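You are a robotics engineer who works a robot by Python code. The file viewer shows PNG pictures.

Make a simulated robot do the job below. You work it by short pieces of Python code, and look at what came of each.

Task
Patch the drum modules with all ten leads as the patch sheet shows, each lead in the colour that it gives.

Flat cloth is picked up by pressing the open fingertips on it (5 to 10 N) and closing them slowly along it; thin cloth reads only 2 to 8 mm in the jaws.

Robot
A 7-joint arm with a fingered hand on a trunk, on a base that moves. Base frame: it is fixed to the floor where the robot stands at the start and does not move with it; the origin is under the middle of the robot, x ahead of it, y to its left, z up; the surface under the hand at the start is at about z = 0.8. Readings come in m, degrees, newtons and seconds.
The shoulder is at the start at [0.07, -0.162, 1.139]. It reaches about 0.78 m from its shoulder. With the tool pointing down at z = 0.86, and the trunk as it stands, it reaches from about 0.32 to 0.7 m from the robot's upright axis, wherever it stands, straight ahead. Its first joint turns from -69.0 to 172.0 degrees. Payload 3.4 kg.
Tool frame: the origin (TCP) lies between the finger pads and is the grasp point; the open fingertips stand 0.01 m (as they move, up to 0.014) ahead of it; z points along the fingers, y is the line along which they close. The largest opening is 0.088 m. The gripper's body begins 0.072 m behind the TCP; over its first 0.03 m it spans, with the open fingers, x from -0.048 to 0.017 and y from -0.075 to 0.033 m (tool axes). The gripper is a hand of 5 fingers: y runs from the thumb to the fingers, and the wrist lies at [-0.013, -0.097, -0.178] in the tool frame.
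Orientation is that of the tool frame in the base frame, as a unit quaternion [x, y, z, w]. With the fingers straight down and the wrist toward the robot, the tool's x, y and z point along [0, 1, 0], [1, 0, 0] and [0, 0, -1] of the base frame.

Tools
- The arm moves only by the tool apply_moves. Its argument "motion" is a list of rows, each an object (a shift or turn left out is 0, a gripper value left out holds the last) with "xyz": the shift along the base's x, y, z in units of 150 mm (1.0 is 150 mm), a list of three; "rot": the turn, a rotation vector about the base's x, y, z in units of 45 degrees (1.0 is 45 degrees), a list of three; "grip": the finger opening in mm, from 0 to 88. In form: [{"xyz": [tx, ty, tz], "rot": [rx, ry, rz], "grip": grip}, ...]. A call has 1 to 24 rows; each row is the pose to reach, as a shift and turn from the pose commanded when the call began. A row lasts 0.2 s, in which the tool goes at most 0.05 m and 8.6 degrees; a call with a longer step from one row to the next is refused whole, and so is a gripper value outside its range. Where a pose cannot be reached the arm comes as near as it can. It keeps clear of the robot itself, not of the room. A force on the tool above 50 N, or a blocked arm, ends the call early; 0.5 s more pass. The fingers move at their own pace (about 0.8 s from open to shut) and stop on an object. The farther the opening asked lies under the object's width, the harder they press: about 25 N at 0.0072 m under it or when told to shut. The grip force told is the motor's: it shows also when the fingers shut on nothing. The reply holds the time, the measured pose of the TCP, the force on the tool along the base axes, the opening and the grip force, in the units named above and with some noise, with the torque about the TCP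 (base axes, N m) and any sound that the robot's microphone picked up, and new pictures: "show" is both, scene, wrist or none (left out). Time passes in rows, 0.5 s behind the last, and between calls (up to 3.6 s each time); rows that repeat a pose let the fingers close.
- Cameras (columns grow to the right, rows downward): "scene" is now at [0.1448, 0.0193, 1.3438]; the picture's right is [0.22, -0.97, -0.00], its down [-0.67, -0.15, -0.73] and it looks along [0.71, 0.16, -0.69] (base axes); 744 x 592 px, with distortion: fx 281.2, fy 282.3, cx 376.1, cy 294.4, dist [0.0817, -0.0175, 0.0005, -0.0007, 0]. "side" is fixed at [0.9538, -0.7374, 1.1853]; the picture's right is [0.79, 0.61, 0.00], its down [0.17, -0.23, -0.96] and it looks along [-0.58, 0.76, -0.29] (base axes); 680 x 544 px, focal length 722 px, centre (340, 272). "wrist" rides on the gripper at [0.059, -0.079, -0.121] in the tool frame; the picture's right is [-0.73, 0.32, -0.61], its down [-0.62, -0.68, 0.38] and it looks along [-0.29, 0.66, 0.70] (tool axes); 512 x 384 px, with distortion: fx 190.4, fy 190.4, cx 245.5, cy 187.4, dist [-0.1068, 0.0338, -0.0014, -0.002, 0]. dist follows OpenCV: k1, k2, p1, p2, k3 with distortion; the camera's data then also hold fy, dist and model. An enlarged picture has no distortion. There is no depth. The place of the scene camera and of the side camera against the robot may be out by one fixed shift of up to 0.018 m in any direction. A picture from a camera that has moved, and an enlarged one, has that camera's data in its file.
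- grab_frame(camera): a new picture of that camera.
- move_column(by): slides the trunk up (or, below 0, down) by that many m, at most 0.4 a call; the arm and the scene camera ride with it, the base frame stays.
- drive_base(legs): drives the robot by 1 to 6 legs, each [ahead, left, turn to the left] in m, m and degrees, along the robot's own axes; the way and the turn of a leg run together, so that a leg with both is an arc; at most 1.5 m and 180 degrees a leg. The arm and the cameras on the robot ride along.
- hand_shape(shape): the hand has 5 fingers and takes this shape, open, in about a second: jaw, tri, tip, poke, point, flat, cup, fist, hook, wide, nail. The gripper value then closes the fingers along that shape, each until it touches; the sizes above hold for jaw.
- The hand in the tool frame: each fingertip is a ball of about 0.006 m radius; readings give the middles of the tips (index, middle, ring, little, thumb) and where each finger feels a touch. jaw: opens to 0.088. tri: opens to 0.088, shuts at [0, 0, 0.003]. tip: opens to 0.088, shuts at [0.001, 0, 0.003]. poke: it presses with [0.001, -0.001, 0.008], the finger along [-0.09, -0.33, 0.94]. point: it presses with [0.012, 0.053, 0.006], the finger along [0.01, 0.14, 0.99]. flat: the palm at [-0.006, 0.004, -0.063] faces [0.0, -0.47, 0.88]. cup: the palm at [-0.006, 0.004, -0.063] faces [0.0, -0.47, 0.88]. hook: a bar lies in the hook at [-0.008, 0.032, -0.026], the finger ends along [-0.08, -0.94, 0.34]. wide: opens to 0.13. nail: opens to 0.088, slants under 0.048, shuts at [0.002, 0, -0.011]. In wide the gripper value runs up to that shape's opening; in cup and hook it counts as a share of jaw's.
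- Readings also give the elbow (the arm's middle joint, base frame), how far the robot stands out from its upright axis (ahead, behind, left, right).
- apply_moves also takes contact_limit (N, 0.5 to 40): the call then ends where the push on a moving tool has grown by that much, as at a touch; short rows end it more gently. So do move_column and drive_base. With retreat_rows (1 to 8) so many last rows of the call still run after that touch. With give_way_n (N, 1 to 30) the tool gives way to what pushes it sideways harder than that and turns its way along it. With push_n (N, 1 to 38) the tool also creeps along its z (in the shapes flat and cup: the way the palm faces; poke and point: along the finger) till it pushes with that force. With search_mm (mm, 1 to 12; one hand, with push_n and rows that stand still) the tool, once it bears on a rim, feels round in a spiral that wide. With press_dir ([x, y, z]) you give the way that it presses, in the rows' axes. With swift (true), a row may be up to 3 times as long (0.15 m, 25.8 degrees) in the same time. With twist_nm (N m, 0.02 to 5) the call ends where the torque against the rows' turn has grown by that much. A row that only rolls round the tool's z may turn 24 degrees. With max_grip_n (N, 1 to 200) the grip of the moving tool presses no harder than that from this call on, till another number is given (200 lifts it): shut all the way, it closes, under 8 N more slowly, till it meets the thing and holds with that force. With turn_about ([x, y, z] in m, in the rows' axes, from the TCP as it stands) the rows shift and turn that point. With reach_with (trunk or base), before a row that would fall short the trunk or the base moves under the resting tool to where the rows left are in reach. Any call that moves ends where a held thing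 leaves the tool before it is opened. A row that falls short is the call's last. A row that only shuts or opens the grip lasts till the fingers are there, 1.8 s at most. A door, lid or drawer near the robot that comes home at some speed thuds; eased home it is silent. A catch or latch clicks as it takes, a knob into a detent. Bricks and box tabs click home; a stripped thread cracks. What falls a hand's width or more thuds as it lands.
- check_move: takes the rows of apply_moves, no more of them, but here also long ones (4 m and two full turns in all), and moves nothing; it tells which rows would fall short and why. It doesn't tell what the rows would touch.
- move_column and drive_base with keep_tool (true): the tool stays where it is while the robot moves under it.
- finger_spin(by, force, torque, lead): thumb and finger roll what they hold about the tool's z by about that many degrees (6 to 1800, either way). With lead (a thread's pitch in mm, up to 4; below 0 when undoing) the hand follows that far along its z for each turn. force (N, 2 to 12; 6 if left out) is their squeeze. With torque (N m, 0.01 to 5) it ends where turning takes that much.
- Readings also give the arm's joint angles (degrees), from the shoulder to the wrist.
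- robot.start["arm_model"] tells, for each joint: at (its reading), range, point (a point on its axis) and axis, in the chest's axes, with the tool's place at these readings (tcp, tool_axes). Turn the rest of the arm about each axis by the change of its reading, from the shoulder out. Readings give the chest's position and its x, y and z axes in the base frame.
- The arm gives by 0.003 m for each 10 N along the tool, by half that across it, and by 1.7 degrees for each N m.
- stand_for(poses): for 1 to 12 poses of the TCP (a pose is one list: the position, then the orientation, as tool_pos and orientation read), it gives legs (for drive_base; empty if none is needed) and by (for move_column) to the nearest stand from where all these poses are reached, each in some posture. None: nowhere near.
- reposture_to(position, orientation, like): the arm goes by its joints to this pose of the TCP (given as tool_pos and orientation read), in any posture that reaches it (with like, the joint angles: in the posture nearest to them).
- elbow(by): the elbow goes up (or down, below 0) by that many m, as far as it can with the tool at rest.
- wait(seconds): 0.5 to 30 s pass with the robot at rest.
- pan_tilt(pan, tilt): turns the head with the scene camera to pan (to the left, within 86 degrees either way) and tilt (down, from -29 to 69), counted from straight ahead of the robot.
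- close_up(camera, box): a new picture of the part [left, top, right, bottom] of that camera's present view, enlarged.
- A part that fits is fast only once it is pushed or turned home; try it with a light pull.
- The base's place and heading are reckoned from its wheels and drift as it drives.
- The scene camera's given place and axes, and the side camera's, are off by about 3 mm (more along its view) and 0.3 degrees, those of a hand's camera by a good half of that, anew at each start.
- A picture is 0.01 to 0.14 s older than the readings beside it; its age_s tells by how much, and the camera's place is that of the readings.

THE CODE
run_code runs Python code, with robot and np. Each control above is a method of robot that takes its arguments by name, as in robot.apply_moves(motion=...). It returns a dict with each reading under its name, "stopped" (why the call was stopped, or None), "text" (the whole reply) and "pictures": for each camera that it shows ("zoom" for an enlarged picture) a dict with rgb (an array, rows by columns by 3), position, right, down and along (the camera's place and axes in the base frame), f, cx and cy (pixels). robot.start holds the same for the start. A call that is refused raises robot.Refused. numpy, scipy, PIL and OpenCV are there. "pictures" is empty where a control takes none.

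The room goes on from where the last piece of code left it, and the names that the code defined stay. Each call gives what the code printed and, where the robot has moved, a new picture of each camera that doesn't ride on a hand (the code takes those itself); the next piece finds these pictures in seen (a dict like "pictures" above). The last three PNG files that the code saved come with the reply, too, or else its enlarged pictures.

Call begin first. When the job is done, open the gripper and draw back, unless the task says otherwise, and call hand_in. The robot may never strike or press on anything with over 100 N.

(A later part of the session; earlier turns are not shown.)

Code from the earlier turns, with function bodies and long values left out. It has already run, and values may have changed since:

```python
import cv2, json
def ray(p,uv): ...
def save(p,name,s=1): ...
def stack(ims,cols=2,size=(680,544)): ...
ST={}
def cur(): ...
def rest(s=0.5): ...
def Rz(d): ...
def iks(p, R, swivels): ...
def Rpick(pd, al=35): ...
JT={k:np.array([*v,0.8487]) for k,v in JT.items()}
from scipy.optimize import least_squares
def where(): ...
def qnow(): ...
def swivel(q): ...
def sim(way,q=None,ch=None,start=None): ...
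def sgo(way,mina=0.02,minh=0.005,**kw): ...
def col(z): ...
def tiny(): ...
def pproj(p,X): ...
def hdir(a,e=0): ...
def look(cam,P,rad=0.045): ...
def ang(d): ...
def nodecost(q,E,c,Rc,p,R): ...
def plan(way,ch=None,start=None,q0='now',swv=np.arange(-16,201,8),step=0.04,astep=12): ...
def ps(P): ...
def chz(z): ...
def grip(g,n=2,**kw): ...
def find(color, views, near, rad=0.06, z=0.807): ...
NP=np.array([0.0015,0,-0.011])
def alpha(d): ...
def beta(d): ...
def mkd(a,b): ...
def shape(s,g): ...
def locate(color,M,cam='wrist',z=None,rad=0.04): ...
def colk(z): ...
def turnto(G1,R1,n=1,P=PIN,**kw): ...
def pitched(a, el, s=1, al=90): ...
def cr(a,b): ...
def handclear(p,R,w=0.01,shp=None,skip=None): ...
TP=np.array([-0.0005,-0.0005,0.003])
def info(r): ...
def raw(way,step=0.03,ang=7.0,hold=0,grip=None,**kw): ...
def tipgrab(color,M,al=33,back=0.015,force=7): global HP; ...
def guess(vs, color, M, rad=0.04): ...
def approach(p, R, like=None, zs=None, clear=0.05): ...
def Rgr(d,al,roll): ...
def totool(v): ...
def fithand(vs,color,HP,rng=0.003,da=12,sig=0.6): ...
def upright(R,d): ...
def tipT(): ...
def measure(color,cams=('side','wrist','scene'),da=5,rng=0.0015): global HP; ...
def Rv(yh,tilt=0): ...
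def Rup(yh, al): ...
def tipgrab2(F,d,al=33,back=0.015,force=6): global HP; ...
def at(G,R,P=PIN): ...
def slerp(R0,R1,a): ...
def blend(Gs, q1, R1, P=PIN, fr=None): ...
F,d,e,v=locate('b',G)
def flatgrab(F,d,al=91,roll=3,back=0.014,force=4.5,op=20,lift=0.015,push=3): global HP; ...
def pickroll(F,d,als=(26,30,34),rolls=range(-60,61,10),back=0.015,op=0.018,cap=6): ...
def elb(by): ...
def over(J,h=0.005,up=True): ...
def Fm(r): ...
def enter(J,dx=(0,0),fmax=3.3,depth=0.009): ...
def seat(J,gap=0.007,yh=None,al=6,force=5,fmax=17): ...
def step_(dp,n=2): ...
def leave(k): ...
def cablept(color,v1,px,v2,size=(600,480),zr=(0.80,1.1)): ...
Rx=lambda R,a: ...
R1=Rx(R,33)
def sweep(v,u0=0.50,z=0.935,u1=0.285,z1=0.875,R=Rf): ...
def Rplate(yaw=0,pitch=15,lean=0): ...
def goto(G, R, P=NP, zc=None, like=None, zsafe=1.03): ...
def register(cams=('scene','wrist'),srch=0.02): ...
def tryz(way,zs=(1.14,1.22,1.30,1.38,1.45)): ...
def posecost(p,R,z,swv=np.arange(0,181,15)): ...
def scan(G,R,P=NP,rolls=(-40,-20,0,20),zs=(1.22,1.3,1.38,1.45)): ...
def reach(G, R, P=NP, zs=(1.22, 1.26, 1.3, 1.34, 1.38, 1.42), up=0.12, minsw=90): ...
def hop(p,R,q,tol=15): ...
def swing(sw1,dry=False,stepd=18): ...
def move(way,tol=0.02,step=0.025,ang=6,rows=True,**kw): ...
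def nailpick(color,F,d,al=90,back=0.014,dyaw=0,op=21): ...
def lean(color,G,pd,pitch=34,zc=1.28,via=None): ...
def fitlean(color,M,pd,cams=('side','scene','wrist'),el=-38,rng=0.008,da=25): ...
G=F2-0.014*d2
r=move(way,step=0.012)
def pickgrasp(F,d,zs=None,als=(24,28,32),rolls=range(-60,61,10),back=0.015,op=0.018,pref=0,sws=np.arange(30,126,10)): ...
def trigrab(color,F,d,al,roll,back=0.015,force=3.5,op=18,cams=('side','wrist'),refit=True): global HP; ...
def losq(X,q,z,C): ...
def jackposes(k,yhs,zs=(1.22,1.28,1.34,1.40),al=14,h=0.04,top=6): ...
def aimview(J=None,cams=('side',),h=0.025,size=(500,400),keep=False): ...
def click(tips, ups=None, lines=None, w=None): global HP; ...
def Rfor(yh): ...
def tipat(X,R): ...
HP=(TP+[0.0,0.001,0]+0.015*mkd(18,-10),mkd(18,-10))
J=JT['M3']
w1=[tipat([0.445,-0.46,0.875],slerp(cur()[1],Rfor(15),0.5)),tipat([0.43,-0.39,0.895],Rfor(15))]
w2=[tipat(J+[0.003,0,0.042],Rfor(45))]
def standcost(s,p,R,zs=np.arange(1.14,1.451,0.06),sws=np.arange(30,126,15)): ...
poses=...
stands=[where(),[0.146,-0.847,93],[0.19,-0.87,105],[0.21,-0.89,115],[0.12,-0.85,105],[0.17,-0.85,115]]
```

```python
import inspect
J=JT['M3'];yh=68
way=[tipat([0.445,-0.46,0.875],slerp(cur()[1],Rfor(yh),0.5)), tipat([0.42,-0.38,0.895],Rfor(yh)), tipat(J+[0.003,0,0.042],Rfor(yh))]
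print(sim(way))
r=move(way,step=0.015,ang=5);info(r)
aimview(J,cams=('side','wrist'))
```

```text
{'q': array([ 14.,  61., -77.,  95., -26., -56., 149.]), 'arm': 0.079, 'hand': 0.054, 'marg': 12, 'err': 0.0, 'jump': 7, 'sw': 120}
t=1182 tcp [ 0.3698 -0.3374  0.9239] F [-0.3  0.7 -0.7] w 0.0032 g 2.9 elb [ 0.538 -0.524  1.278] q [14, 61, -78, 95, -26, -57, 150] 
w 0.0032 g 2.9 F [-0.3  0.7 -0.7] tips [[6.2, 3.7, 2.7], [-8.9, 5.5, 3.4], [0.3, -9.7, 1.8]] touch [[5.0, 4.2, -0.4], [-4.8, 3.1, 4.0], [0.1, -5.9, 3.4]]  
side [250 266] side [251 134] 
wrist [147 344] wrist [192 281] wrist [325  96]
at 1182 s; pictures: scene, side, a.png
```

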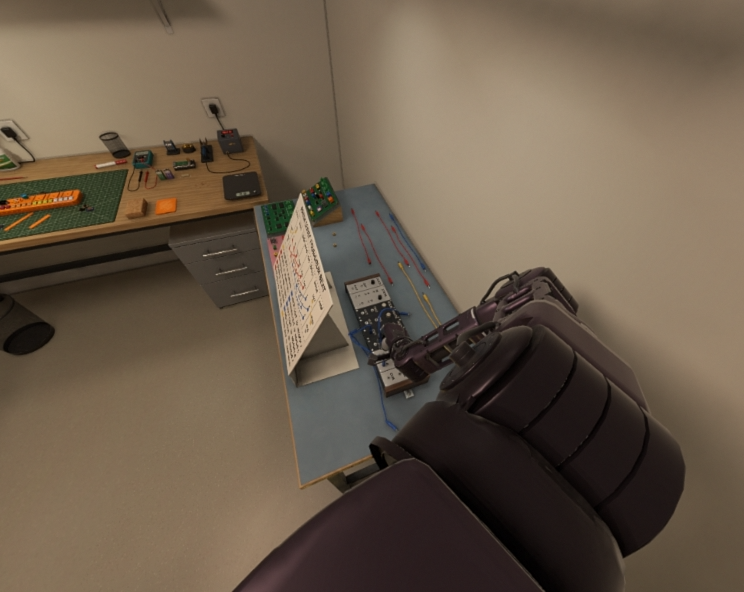

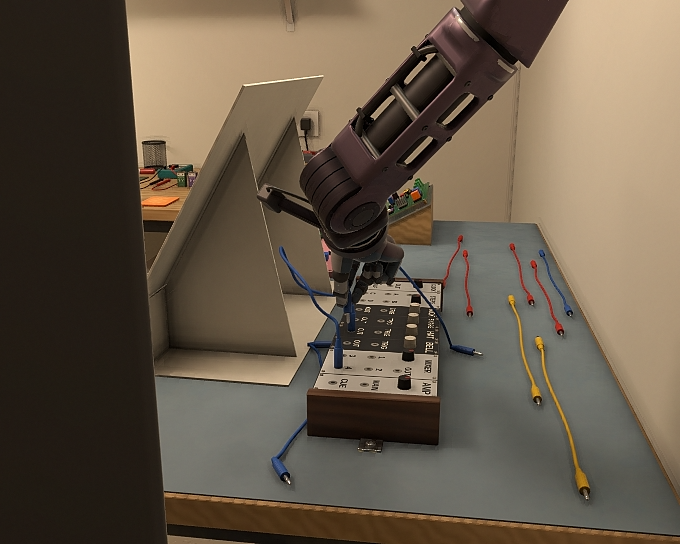

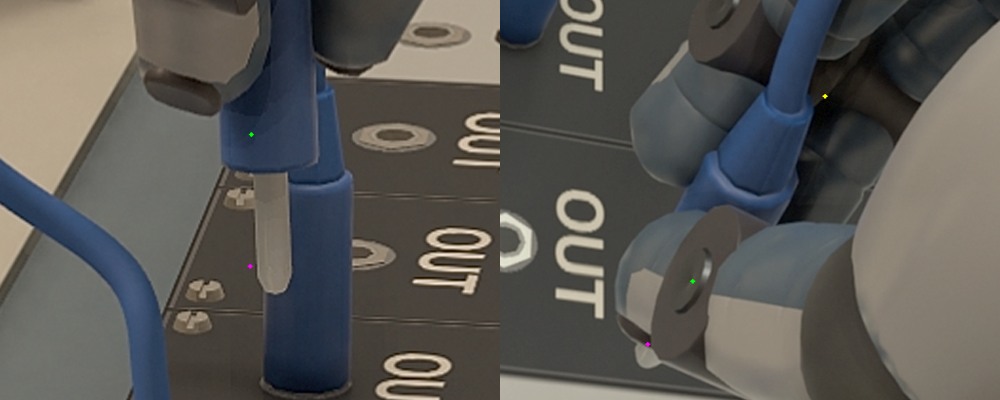

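```python
click([(275,293),(143,366)],[(268,100),(288,103)])
ST['av']=ST['av'][:1]
yh=50
r=move([tipat(J+[0.002,0,0.030],Rfor(yh))],step=0.008,ang=4);info(r)
aimview(J,cams=('side','wrist'),keep=True)
```

```text
tip [ 0.3713 -0.3367  0.8889] tilt [ 2.9 -2.3] | tool tip [-12.   -4.9  32.7] alpha 21.9 beta -11.0 cost 12.8
t=1187 tcp [ 0.3676 -0.3374  0.9128] F [-0.1 -0.9  0.7] w 0.0032 g 2.9 elb [ 0.517 -0.535  1.246] q [12, 54, -73, 93, -22, -70, 156] 
w 0.0032 g 2.9 F [-0.1 -0.9  0.7] tips [[6.2, 3.7, 2.7], [-8.9, 5.5, 3.4], [0.3, -9.7, 1.8]] touch [[4.4, 3.9, -0.4], [-5.1, 2.9, 4.7], [0.5, -5.8, 3.0]]  
side [250 265] side [250 134] 
wrist [164 356] wrist [202 287] wrist [312  88]
at 1188 s; pictures: scene, side, a.png
```

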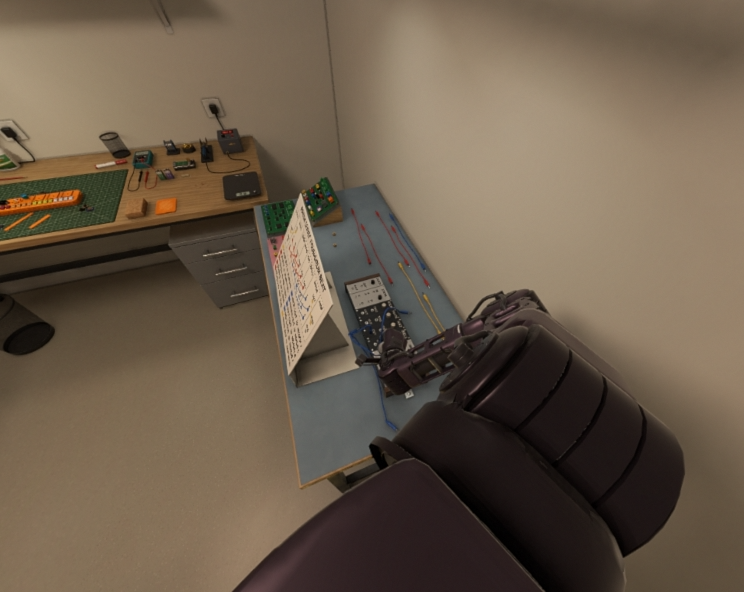

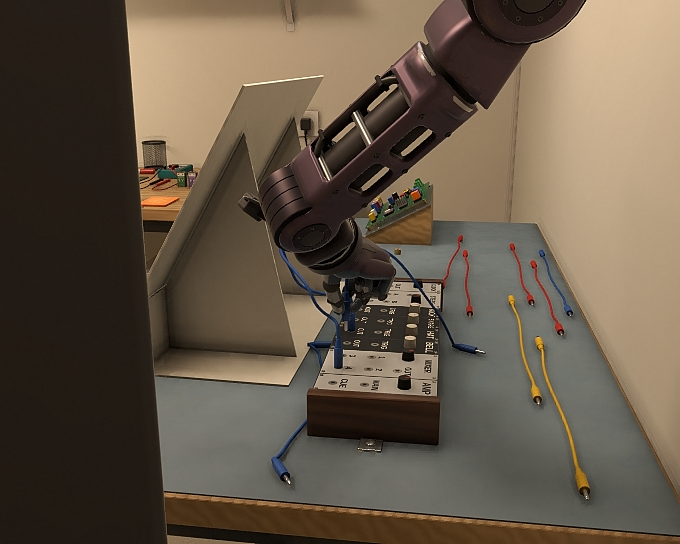

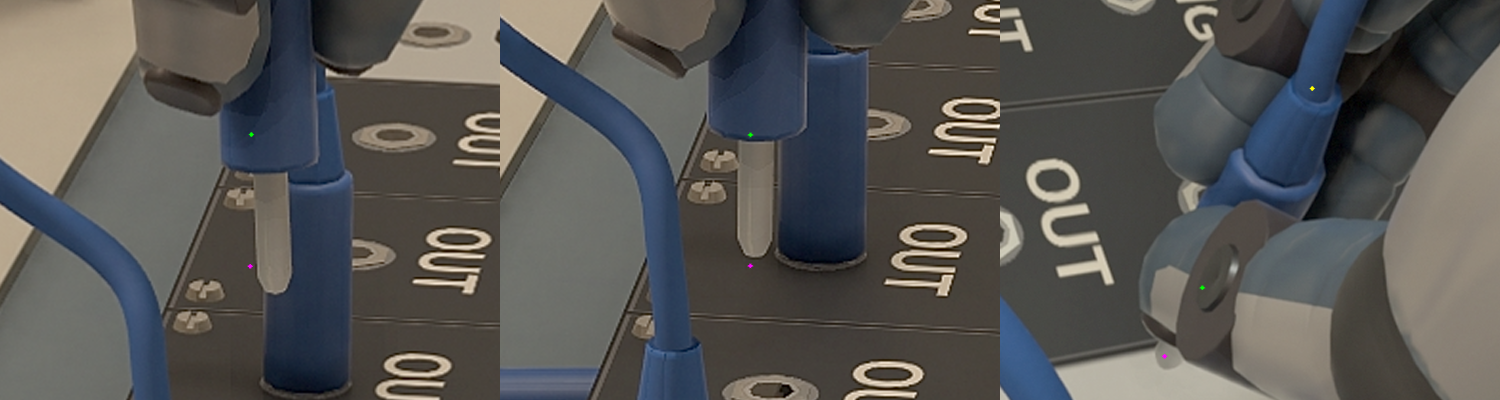

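```python
click([(275,293),(255,259),(165,367)],[(268,100),(257,100),(316,97)],w=[0.6,1,0.35])
over(J,0.006)
aimview(J,cams=('side','wrist','scene'))
```

```text
tip [ 0.3686 -0.3363  0.8787] tilt [-0.1 -0.9] | tool tip [-12.6  -5.1  31.3] alpha 22.4 beta -11.9 cost 2.0
clear [(4.0, 'M4', [0, -21, -18]), (14.7, 'case', [0, -12, 3])]
w 0.0031 g 2.8 F [-0.2 -0.3  1.3] tips [[6.2, 3.7, 2.7], [-8.9, 5.5, 3.4], [1.5, -9.2, 1.4]] touch [[5.9, 4.4, 0.3], [-3.0, 2.7, 4.1], [-0.1, -4.1, 2.3]]  
side [250 223] side [250 270] side [250  93] 
wrist [164 359] wrist [152 384] wrist [202 289] wrist [311  86] 
scene [249 211] scene [249 234] scene [251 147]
at 1194 s; pictures: scene, side, a.png
```

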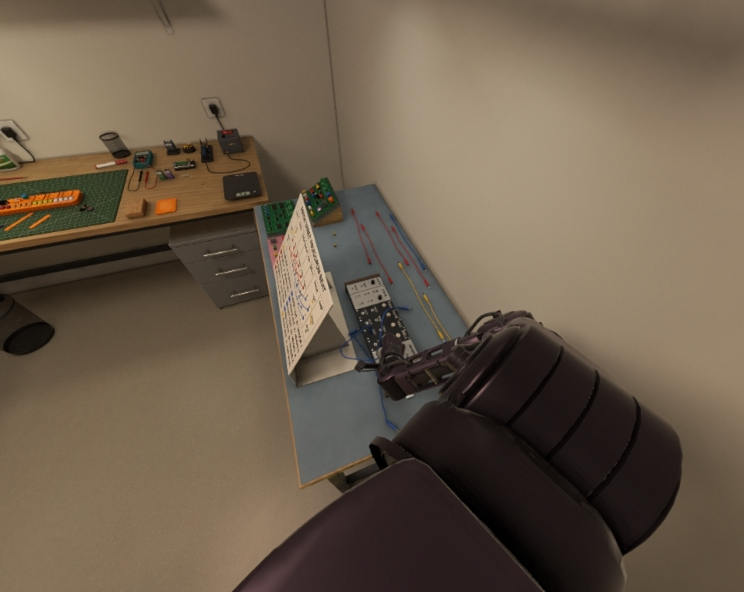

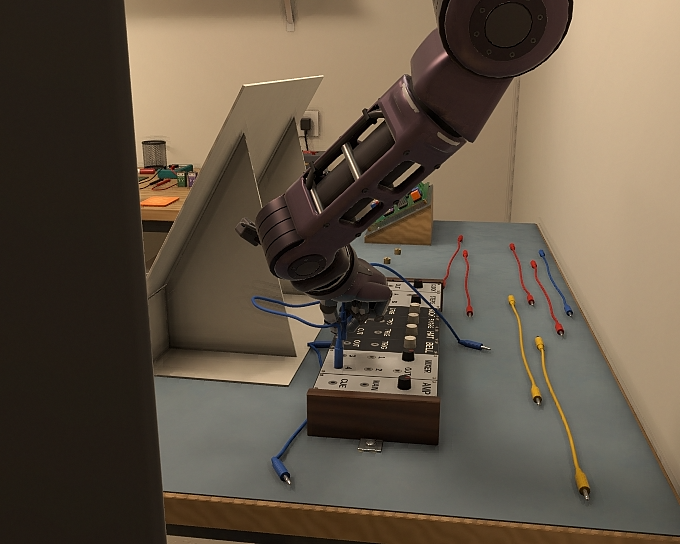

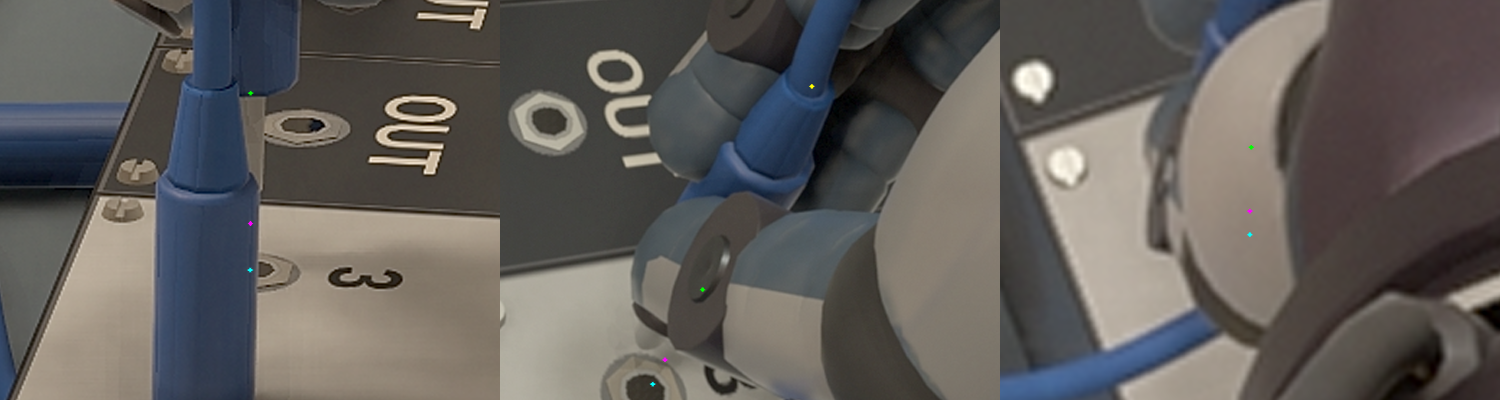

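```python
ST['av']=ST['av'][:2]
click([(246,213),(153,342)],[(250,50),(308,100)],w=[1,0.7])
over(J,0.003)
aimview(J,cams=('side','wrist'))
```

```text
tip [ 0.3642 -0.3331  0.8538] tilt [-1.1  2.2] | tool tip [-10.8  -3.9  32.1] alpha 19.9 beta -10.8 cost 0.7
clear [(4.2, 'M4', [0, -21, -18]), (14.8, 'case', [0, -12, 3])]
w 0.0020 g 3.1 F [-0.3  0.2  0.5] tips [[6.2, 3.7, 2.7], [-8.9, 5.5, 3.4], [1.5, -9.2, 1.4]] touch [[6.5, 4.2, 1.5], [-3.5, 4.2, 6.5], [-0.2, -3.3, 2.8]]  
side [247 233] side [253 260] side [247 103] 
wrist [157 353] wrist [156 369] wrist [198 286] wrist [317  90]
at 1199 s; pictures: scene, side, a.png
```

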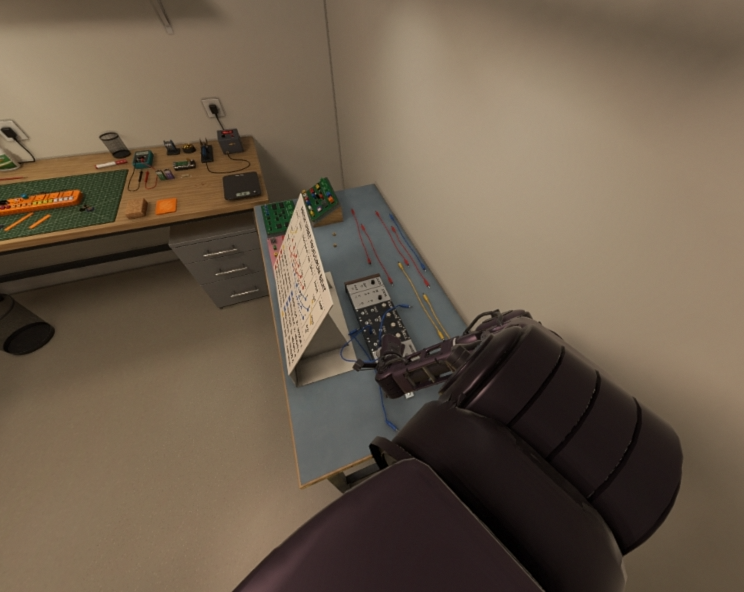

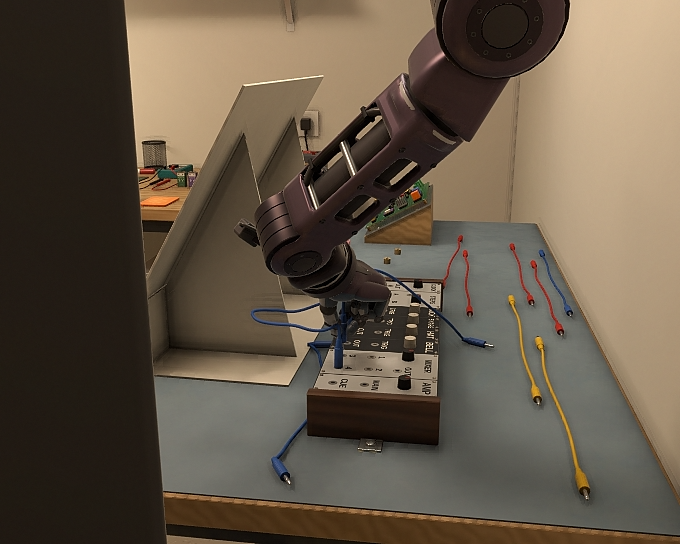

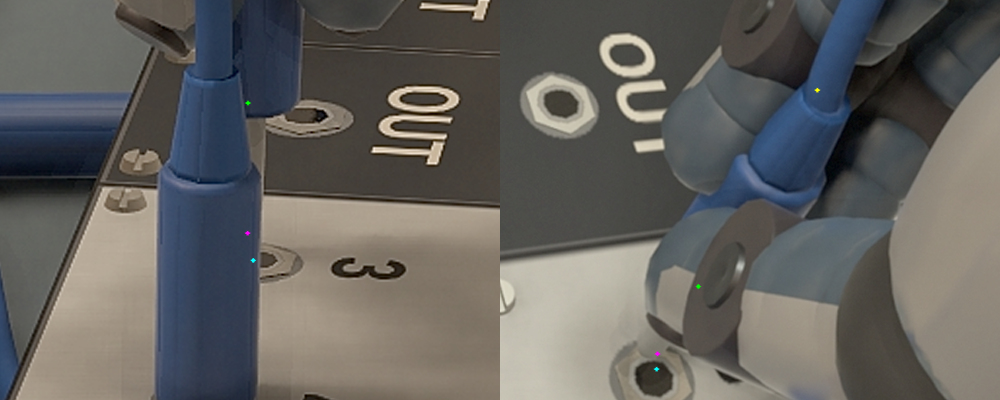

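```python
dz=enter(J,(0.0007,-0.0009))
aimview(J,cams=('side','wrist'))
```

```text
depth -0.6 F [-0.4  0.3  0.7] | depth 1.5 F [-0.1 -0.2  2. ] | 
w 0.0018 g 3.9 F [ 0.3 -0.8  2.8] tips [[6.2, 3.7, 2.7], [-7.4, 6.2, 2.6], [1.3, -8.4, 1.9]] touch [[6.0, 4.6, -1.0], [-3.7, 4.5, 6.2], [1.0, -4.8, 3.3]]  
side [250 257] side [250 236] side [250 127] 
wrist [155 352] wrist [153 331] wrist [197 285] wrist [319  91]
at 1204 s; pictures: scene, side, a.png
```

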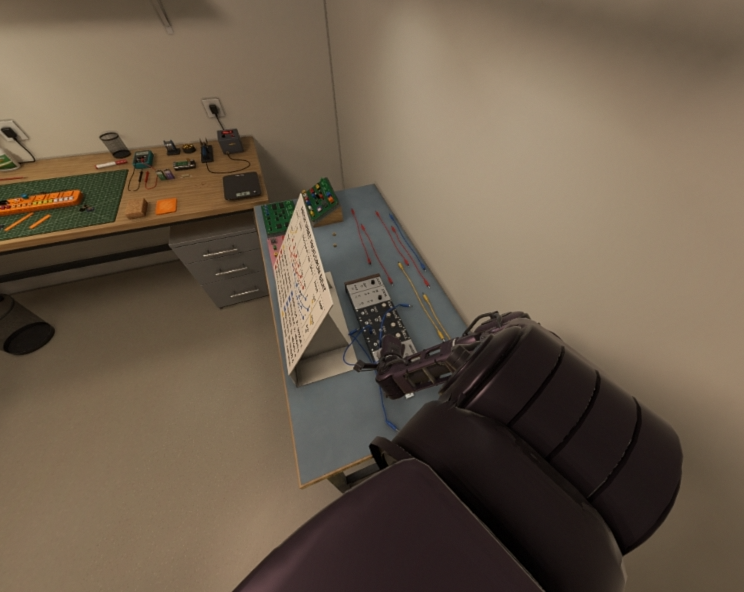

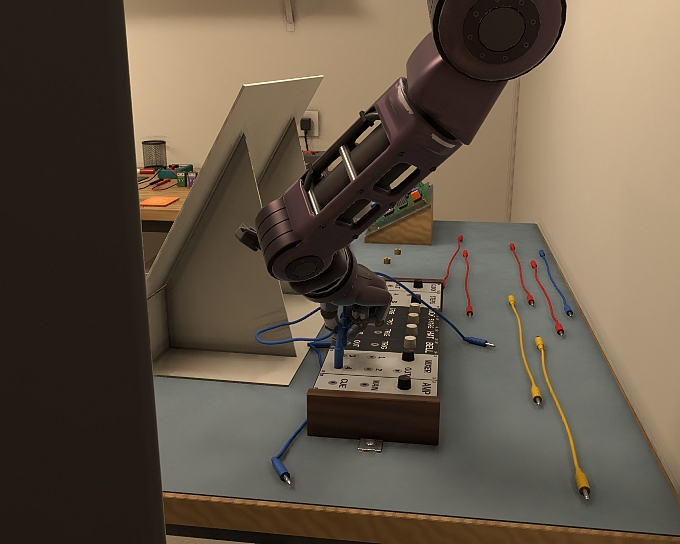

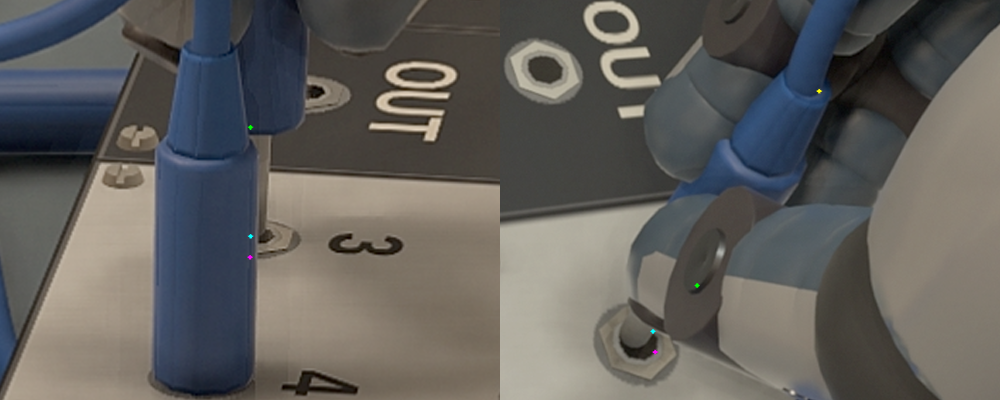

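```python
def stp(dp,n=2):
    p,R=ST['cmd'];r=raw([(p+np.array(dp)/1e3,R)],step=0.0009,hold=n);pm,Rm=cur()
    print('tip',((pm+Rm@tipT()-J)*1e3).round(1),'F',Fm(r).round(1),r.get('heard') or '');return Fm(r)
stp([0,-0.8,0])
for i in range(4):
    f=stp([0,0,-1.3])
    if f[2]>3.5: break
info(ST['r'])
aimview(J,cams=('side','wrist'))
```

```text
tip [ 2.2 -1.1 -1.1] F [-0.  -0.3  1.4] 
tip [ 1.2 -1.1 -2.9] F [0.1 0.4 1.9] 
tip [ 0.5 -1.6 -3.7] F [-0.5  0.4  2.8] 
tip [ 1.2 -1.5 -5.2] F [-0.   0.2  3.8] 
w 0.0018 g 3.2 F [-1.1  0.8  3.2] tips [[6.9, 4.6, 2.9], [-7.4, 6.3, 2.6], [2.0, -7.9, 2.6]] touch [[5.9, 5.0, 0.5], [-4.4, 3.4, 6.4], [1.6, -2.8, 3.0]]  
side [255 273] side [245 219] side [255 144] 
wrist [156 352] wrist [156 318] wrist [197 285] wrist [318  91]
at 1208 s; pictures: scene, side, a.png
```

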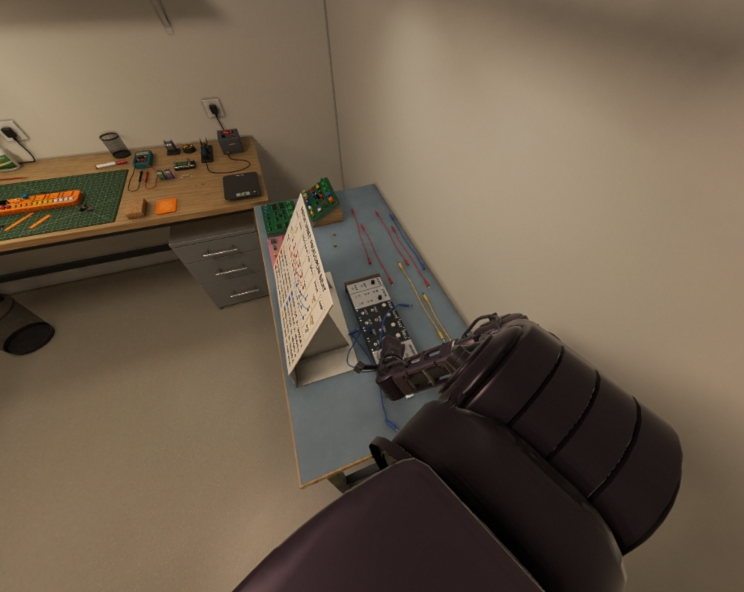

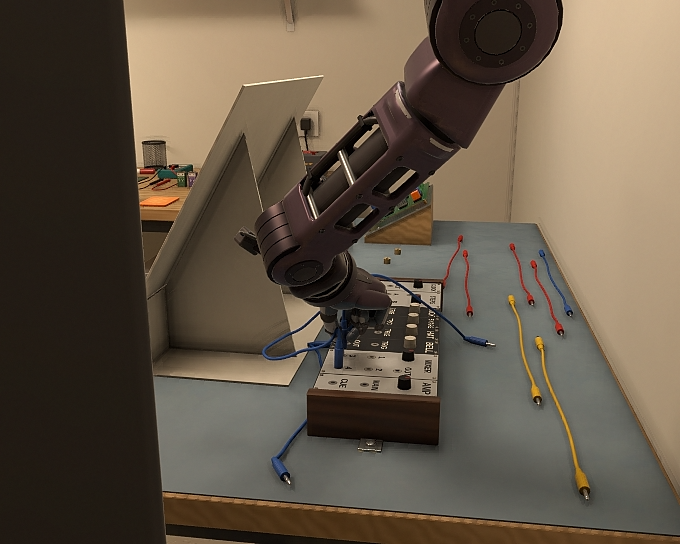

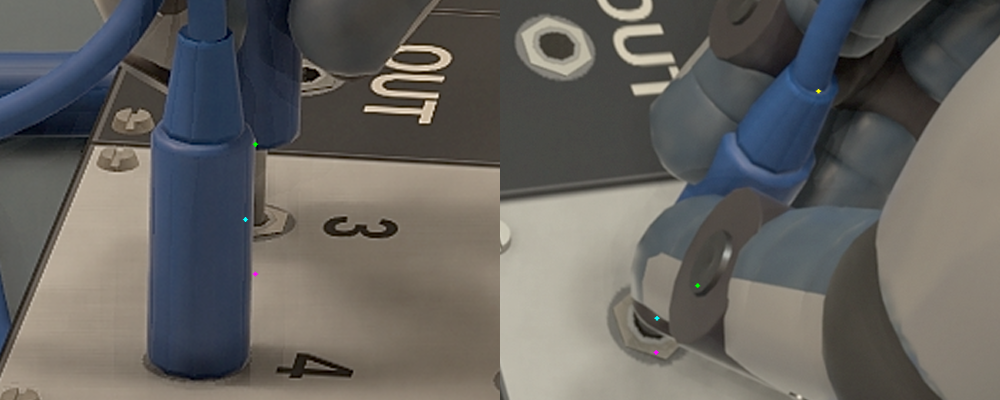

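```python
stp([-0.3,0.2,-1.3]);stp([0,0,-1.2])
for w in (5,9,14): r=grip(w,3)
info(r)
aimview(J,cams=('side','wrist'))
```

```text
tip [ 0.8 -2.4 -6.8] F [0.2 0.4 4.2] 
tip [-0.  -1.5 -6.8] F [ 0.4 -0.   4.9] 
w 0.0132 g 0.1 F [-0.9  1.5  2.4] tips [[7.9, 11.7, 4.1], [-6.7, 13.0, 3.8], [0.2, -15.3, 2.6]] touch [None, None, None]  
side [250 285] side [250 207] side [250 156] 
wrist [156 352] wrist [170 302] wrist [197 285] wrist [318  90]
at 1214 s; pictures: scene, side, a.png
```

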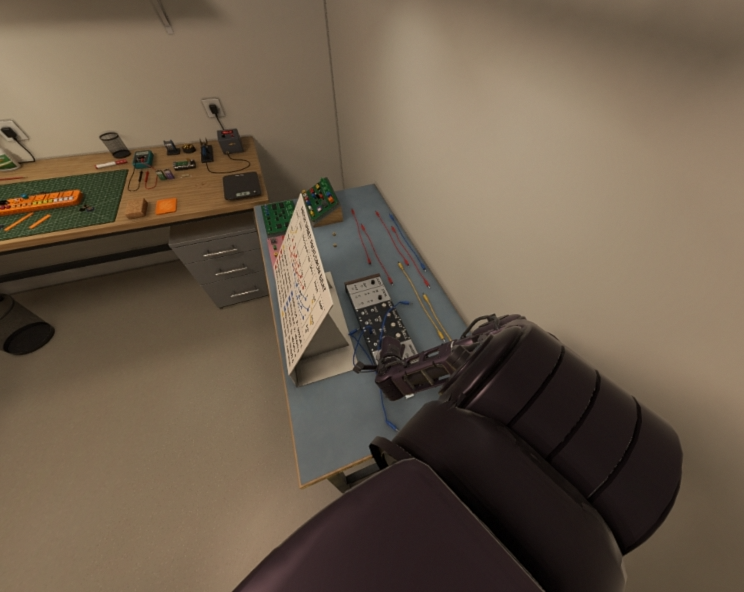

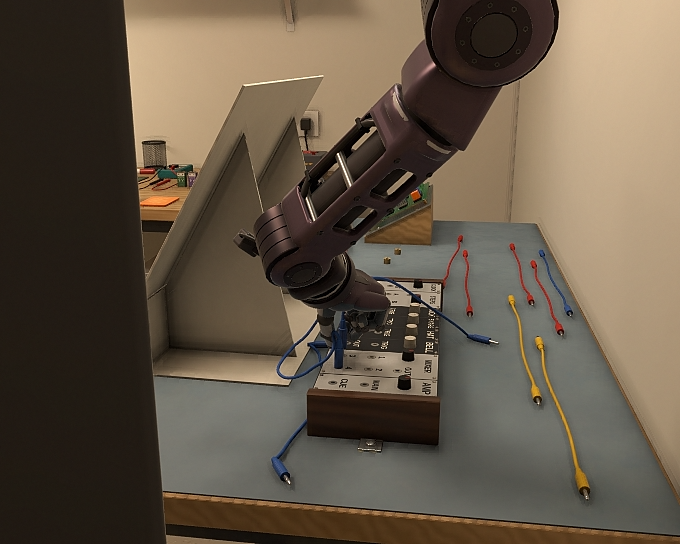

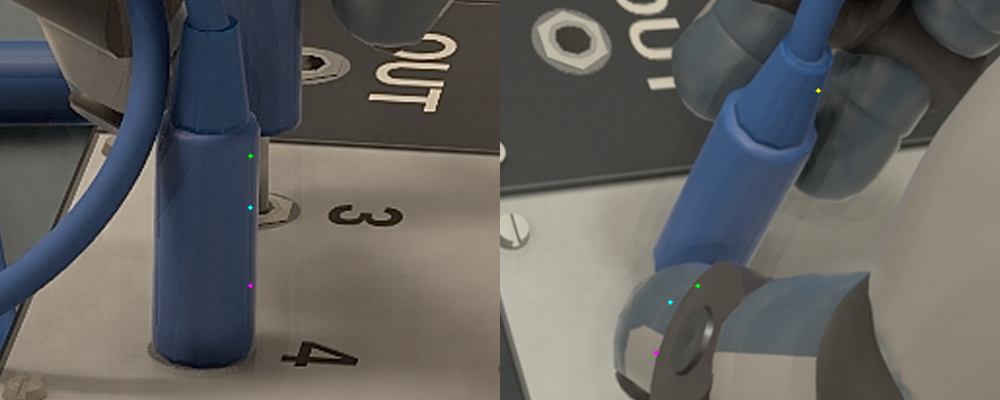

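```python
p,R=ST['cmd'];r=raw([(p+[0,0.0015,0.012],R)],step=0.003,hold=1);info(r)
s=seat(J,0.0085,yh=52);print(s)
aimview(J,cams=('side','wrist'))
```

```text
w 0.0130 g 0.1 F [0.1 0.3 0.4] tips [[8.0, 12.8, 4.2], [-6.7, 13.0, 3.8], [-0.1, -14.2, 2.3]] touch [None, None, None]  
w 0.0131 g 0.0 F [0.1 0.5 0.4] tips [[8.0, 12.8, 4.2], [-6.7, 13.0, 3.8], [-0.1, -14.2, 2.3]] touch [None, None, None]  
w 0.0004 g 3.6 F [0.3 0.2 0.6] tips [[8.4, 3.8, 4.0], [-8.0, 0.2, 1.7], [-0.6, -5.9, 2.0]] touch [[3.7, 3.1, 3.7], None, [-0.1, -1.2, 3.0]]  
h 38.4 F [-0.9 -0.6  1. ]  | h 38.8 F [-0.1 -0.3  4. ]  | h 36.6 F [-0.1 -0.8  4.6]  | h 34.9 F [-1.2 -2.3  6.4]  | h 34.5 F [-1.2 -2.6 10.4]  | h 32.6 F [-0.8 -2.2 12. ]  | h 33.3 F [-0.5 -2.4 13.3]  | h 28.9 F [-0.8 -1.5  8.7]  | h 27.1 F [-1.1 -2.1  8.8] snap | 
w 0.0004 g 4.8 F [-1.5 -2.1  8.2] tips [[7.8, 1.6, 3.5], [-8.1, -2.6, 1.3], [-1.0, -5.0, 1.8]] touch [[4.9, 3.3, 1.0], [-3.9, -0.2, 5.0], [-1.0, -0.8, 4.5]]  
True
side [252 284] side [248 209] side [248 143] 
wrist [156 352] wrist [134 247] wrist [197 285] wrist [318  90]
at 1231 s; pictures: scene, side, a.png
```

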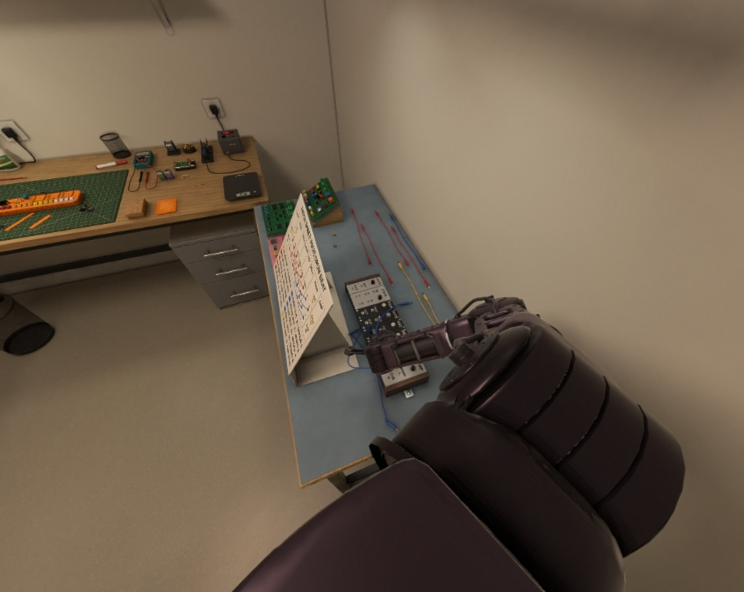

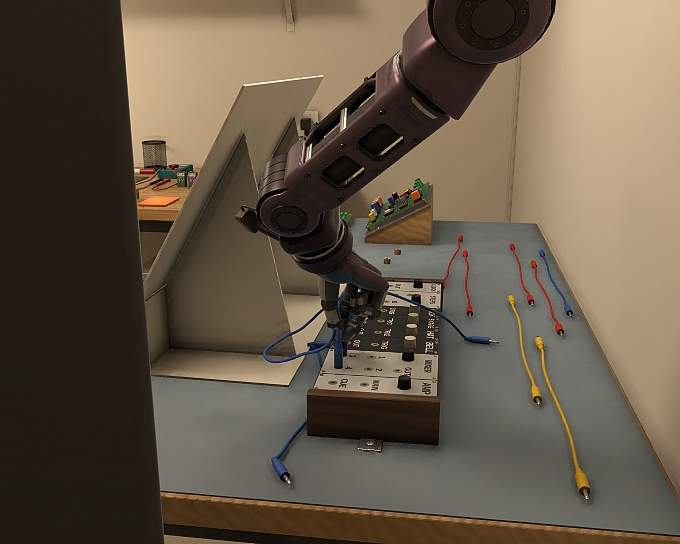

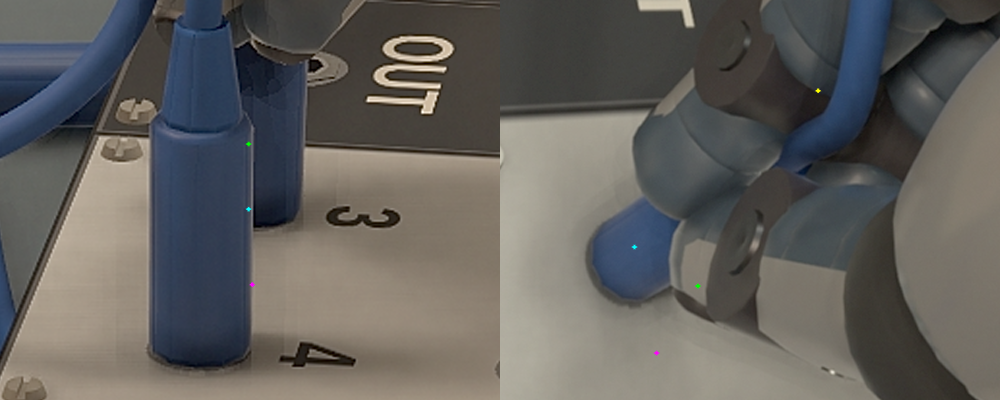

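```python
leave('M3')
p,R=ST['cmd'];r=raw([(p+[0,-0.01,0.04],R)],step=0.008,hold=1,contact_limit=3,grip=24);info(r)
v=look('side',np.array([0.4,-0.3,0.9]),0.16);w=look('wrist',cur()[0],0.12)
save(np.hstack([cv2.resize(v['rgb'],(680,544)),cv2.resize(w['rgb'],(680,544))]),'a.png')
```

```text
w 0.0165 g 0.1 F [ 0.7 -0.2  0.1] tips [[7.5, 14.1, 3.5], [-6.7, 14.4, 2.6], [-0.3, -14.7, 1.6]] touch [None, None, None]  
w 0.0167 g 0.0 F [-0.2 -0.1 -0.7] tips [[7.5, 14.1, 3.5], [-6.7, 14.4, 2.6], [-0.3, -14.7, 1.6]] touch [None, None, None]  
w 0.0244 g 0.1 F [-0.2 -0.3 -0.9] tips [[6.3, 17.8, 3.2], [-7.9, 18.3, 2.8], [0.2, -19.0, 2.5]] touch [None, None, None]
at 1238 s; pictures: scene, side, a.png
```

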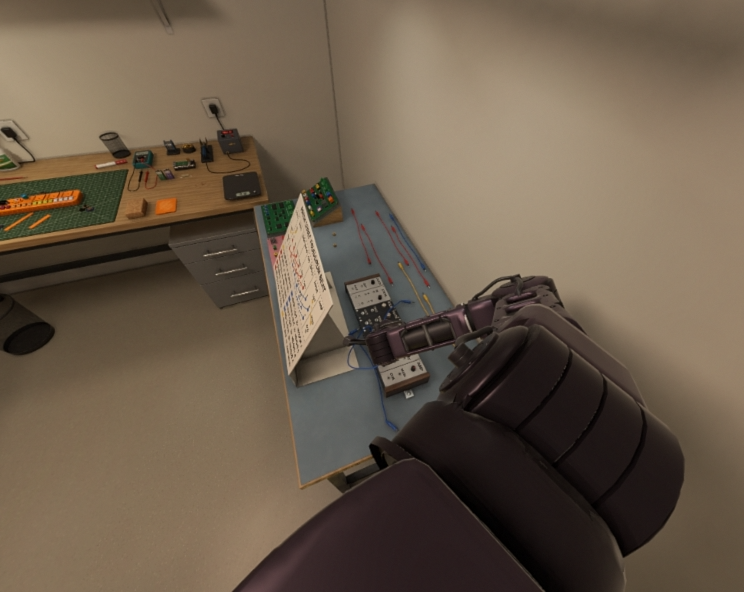

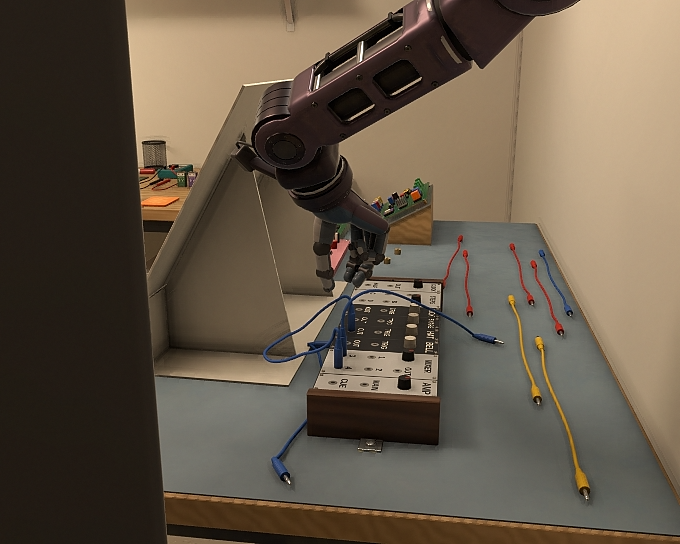

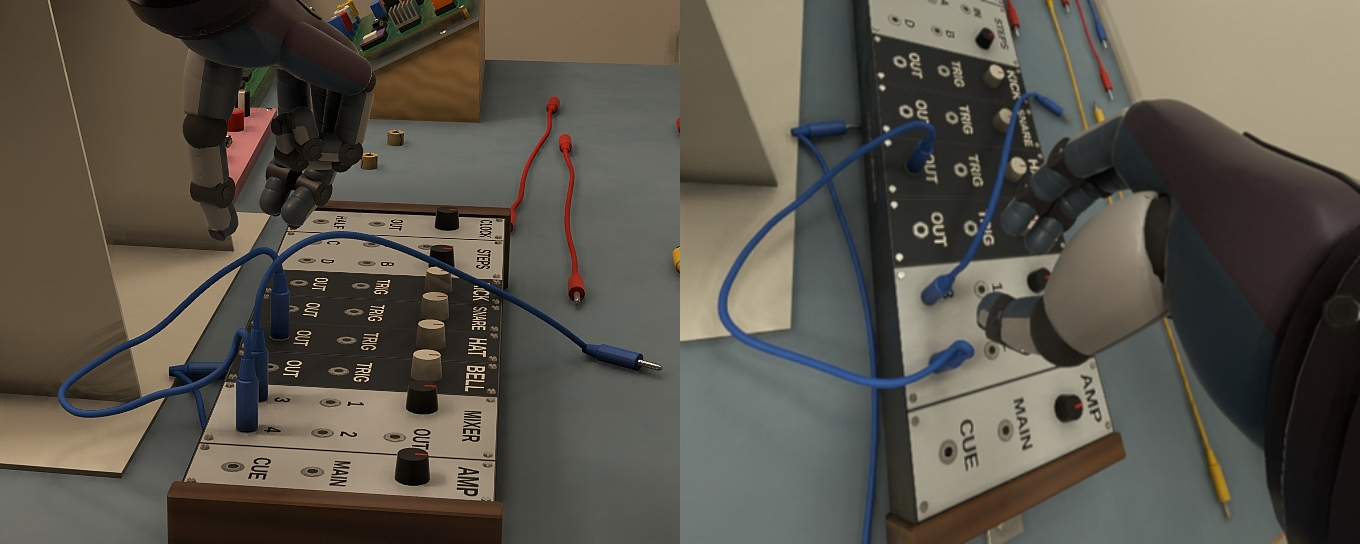

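```python
p,R=cur();sgo([(p+[0.04,0.0,0.05],R)],quiet=True)
M=np.array([0.535,-0.21,0.807])
F,d,e,v=locate('blue',M,'side',rad=0.06)
R1=Rpick(ang(d),90);G=F-0.014*d
way=turnto(G+[-0.02,0,0.17],R1,P=NP);print(sim(way))
move(way);shape('nail');colk(1.27)
print(np.degrees(qnow()).round(),swivel(qnow()))
print(sim(turnto(G+[0,0,0.0],R1,P=NP)))
```

```text
Traceback (most recent call last):
  File "code196", line 3, in <module>
    F,d,e,v=locate('blue',M,'side',rad=0.06)
            ~~~~~~^^^^^^^^^^^^^^^^^^^^^^^^^^
  File "code46", line 7, in locate
    v=look(cam,M,rad+0.01);L=find(color,[v],np.array(M),rad,z);assert L,'no plug found'
                             ~~~~^^^^^^^^^^^^^^^^^^^^^^^^^^^^^
  File "code38", line 8, in find
    dt=ndi.distance_transform_edt(ndi.binary_closing(m,iterations=2))*res;out=[]
                                  ~~~~~~~~~~~~~~~~~~^^^^^^^^^^^^^^^^
RuntimeError: data type not supported
at 1242 s; pictures: scene, side, 1609_zoom.png
```

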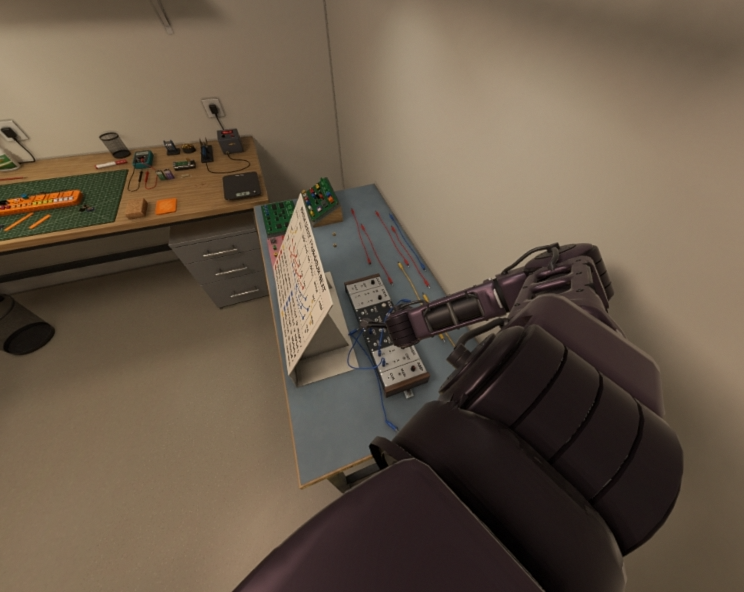

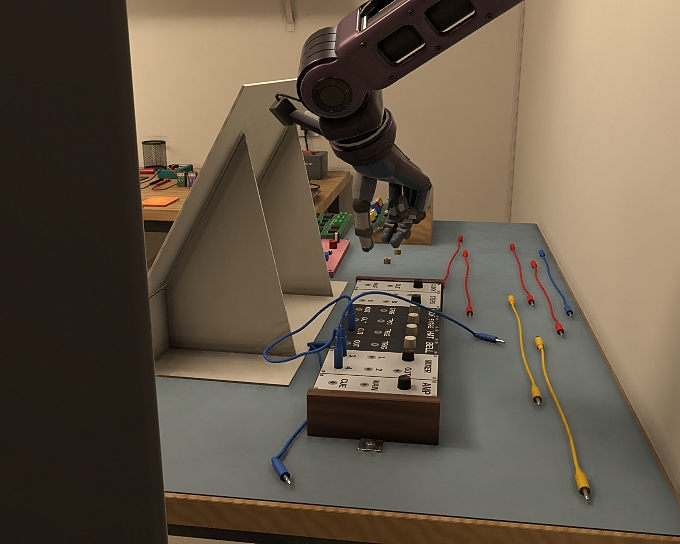

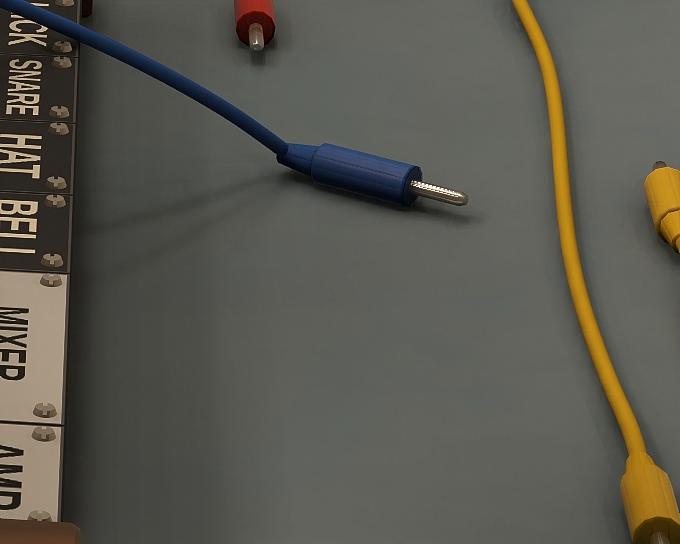

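```python
M=np.array([0.535,-0.21,0.807])
F,d,e,v=locate('b',M,'side',rad=0.06)
R1=Rpick(ang(d),90);G=F-0.014*d
way=turnto(G+[-0.02,0,0.17],R1,P=NP);print(sim(way))
move(way);shape('nail');colk(1.27)
print(np.degrees(qnow()).round(),swivel(qnow()))
print(sim(turnto(G+[0,0,0.0],R1,P=NP)));tiny()
```

```text
plug mid [ 0.5402 -0.1482  0.807 ] ang 144.4 err 0.68
{'q': array([  56.,   47., -127.,   18.,  162.,  -77.,  172.]), 'arm': 0.043, 'hand': 0.052, 'marg': 0, 'err': 0.1475, 'jump': 31, 'sw': 151}
Traceback (most recent call last):
  File "code198", line 5, in <module>
    move(way);shape('nail');colk(1.27)
    ~~~~^^^^^
  File "code169", line 7, in move
    if not P['ok'] or P['jump']>50 or P['marg']<5: raise RuntimeError('no plan %s | sim %s'%(ps(P),s))
                                                   ^^^^^^^^^^^^^^^^^^^^^^^^^^^^^^^^^^^^^^^^^^^^^^^^^^^
RuntimeError: no plan {'ok': False, 'cost': 1000000000.0, 'why': 'no solution at row 8/16 [ 0.4691 -0.2368  0.9788]'} | sim {'q': array([  56.,   47., -127.,   18.,  162.,  -77.,  172.]), 'arm': 0.043, 'hand': 0.052, 'marg': 0, 'err': 0.1475, 'jump': 31, 'sw': 151}
at 1242 s; pictures: 1611_zoom.png
```

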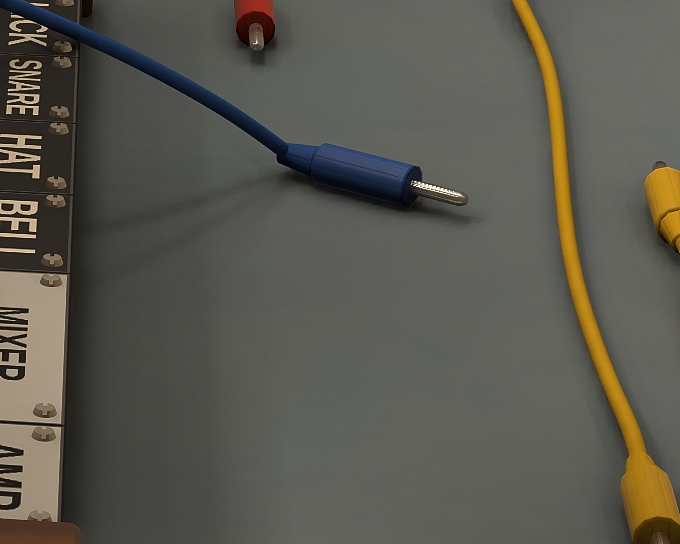

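```python
src=inspect.getsource(find).replace("if cnt(1)>cnt(-1): a=-a","if (cnt(1)>cnt(-1)) if ST.get('pd') is None else (a@hdir(ST['pd'])[:2]<0): a=-a")
import linecache
def redefine(src):
    nm='redef%d'%len(linecache.cache);linecache.cache[nm]=(len(src),None,src.splitlines(True),nm);exec(compile(src,nm,'exec'),globals())
redefine(src)
def locate(color,M,cam='wrist',z=None,rad=0.04,pd=None):
    z=M[2] if z is None else z;ST['pd']=pd
    v=look(cam,M,rad+0.01);L=find(color,[v],np.array(M),rad,z);ST['pd']=None;assert L,'no plug found'
    F,d,e=L[0];print('plug mid',F-0.012*d,'ang %.1f err %.2f'%(ang(d),e));return F,d,e,v
redefine(inspect.getsource(nailpick).replace("locate(color,G)","locate(color,G,pd=ang(d))"))
F,d,e,v=locate('b',np.array([0.54,-0.148,0.807]),'side',pd=-35)
R1=Rpick(ang(d)+10,90);G=F-0.014*d
way=turnto(G+[-0.02,0,0.17],R1,P=NP);print(sim(way))
for z in (1.2,1.27,1.35,1.44):
    cc,Rc=chz(z);p=G-R1@NP
    print(z,[(int(s),round(nodecost(q,E,cc,Rc,p,R1)[0],1),int(nodecost(q,E,cc,Rc,p,R1)[4])) for s,q,E in iks(Rc.T@(p-cc),Rc.T@R1,np.arange(30,130,15))])
tiny()
```

```text
plug mid [ 0.5425 -0.1498  0.807 ] ang -31.0 err 0.35
{'q': array([ 38.,  54., -65.,  39.,  52., -26.,  53.]), 'arm': 0.076, 'hand': 0.069, 'marg': 14, 'err': 0.0, 'jump': 21, 'sw': 101}
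1.2 [(30, np.float64(0.0), 24), (30, np.float64(1.4), 1), (45, np.float64(0.0), 27), (45, np.float64(0.5), 9), (60, np.float64(0.0), 31), (60, np.float64(0.1), 17), (75, np.float64(0.0), 36), (75, np.float64(0.0), 24), (90, np.float64(0.0), 41), (90, np.float64(0.0), 30), (105, np.float64(0.0), 45), (105, np.float64(0.0), 36), (120, np.float64(0.0), 45), (120, np.float64(0.0), 42)]
1.27 [(30, np.float64(0.0), 22), (30, np.float64(1.6), 2), (45, np.float64(0.0), 22), (45, np.float64(0.7), 10), (60, np.float64(0.0), 22), (60, np.float64(0.1), 17), (75, np.float64(0.0), 22), (75, np.float64(0.0), 22), (90, np.float64(0.0), 22), (90, np.float64(0.0), 22), (105, np.float64(0.0), 22), (105, np.float64(0.0), 22), (120, np.float64(0.0), 22), (120, np.float64(0.0), 22)]
1.35 []
1.44 []
at 1242 s; pictures: t.png
```

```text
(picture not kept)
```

```python
way=turnto(np.array([0.47,-0.24,1.0]),R1,P=NP);move(way)
shape('nail');colk(1.21);print(np.degrees(qnow()).round(),swivel(qnow()))
move(turnto(G+[0.0,0,0.13],R1,P=NP))
r=nailpick('b',F,d,dyaw=10)
save(np.hstack([cv2.resize(ST['im'],(680,544)),look('side',np.array([0.46,-0.22,0.87]),0.13)['rgb']]),'a.png')
```

```text
t=1243 tcp [ 0.4717 -0.242   0.9848] F [ 0.3 -0.3 -0.3] w 0.0244 g 0.1 elb [ 0.556 -0.506  1.331] q [21, 71, -60, 86, 22, -45, 95] 
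Traceback (most recent call last):
  File "code200", line 2, in <module>
    shape('nail');colk(1.21);print(np.degrees(qnow()).round(),swivel(qnow()))
    ~~~~~^^^^^^^^
TypeError: shape() missing 1 required positional argument: 'g'
at 1243 s; pictures: scene, side
```

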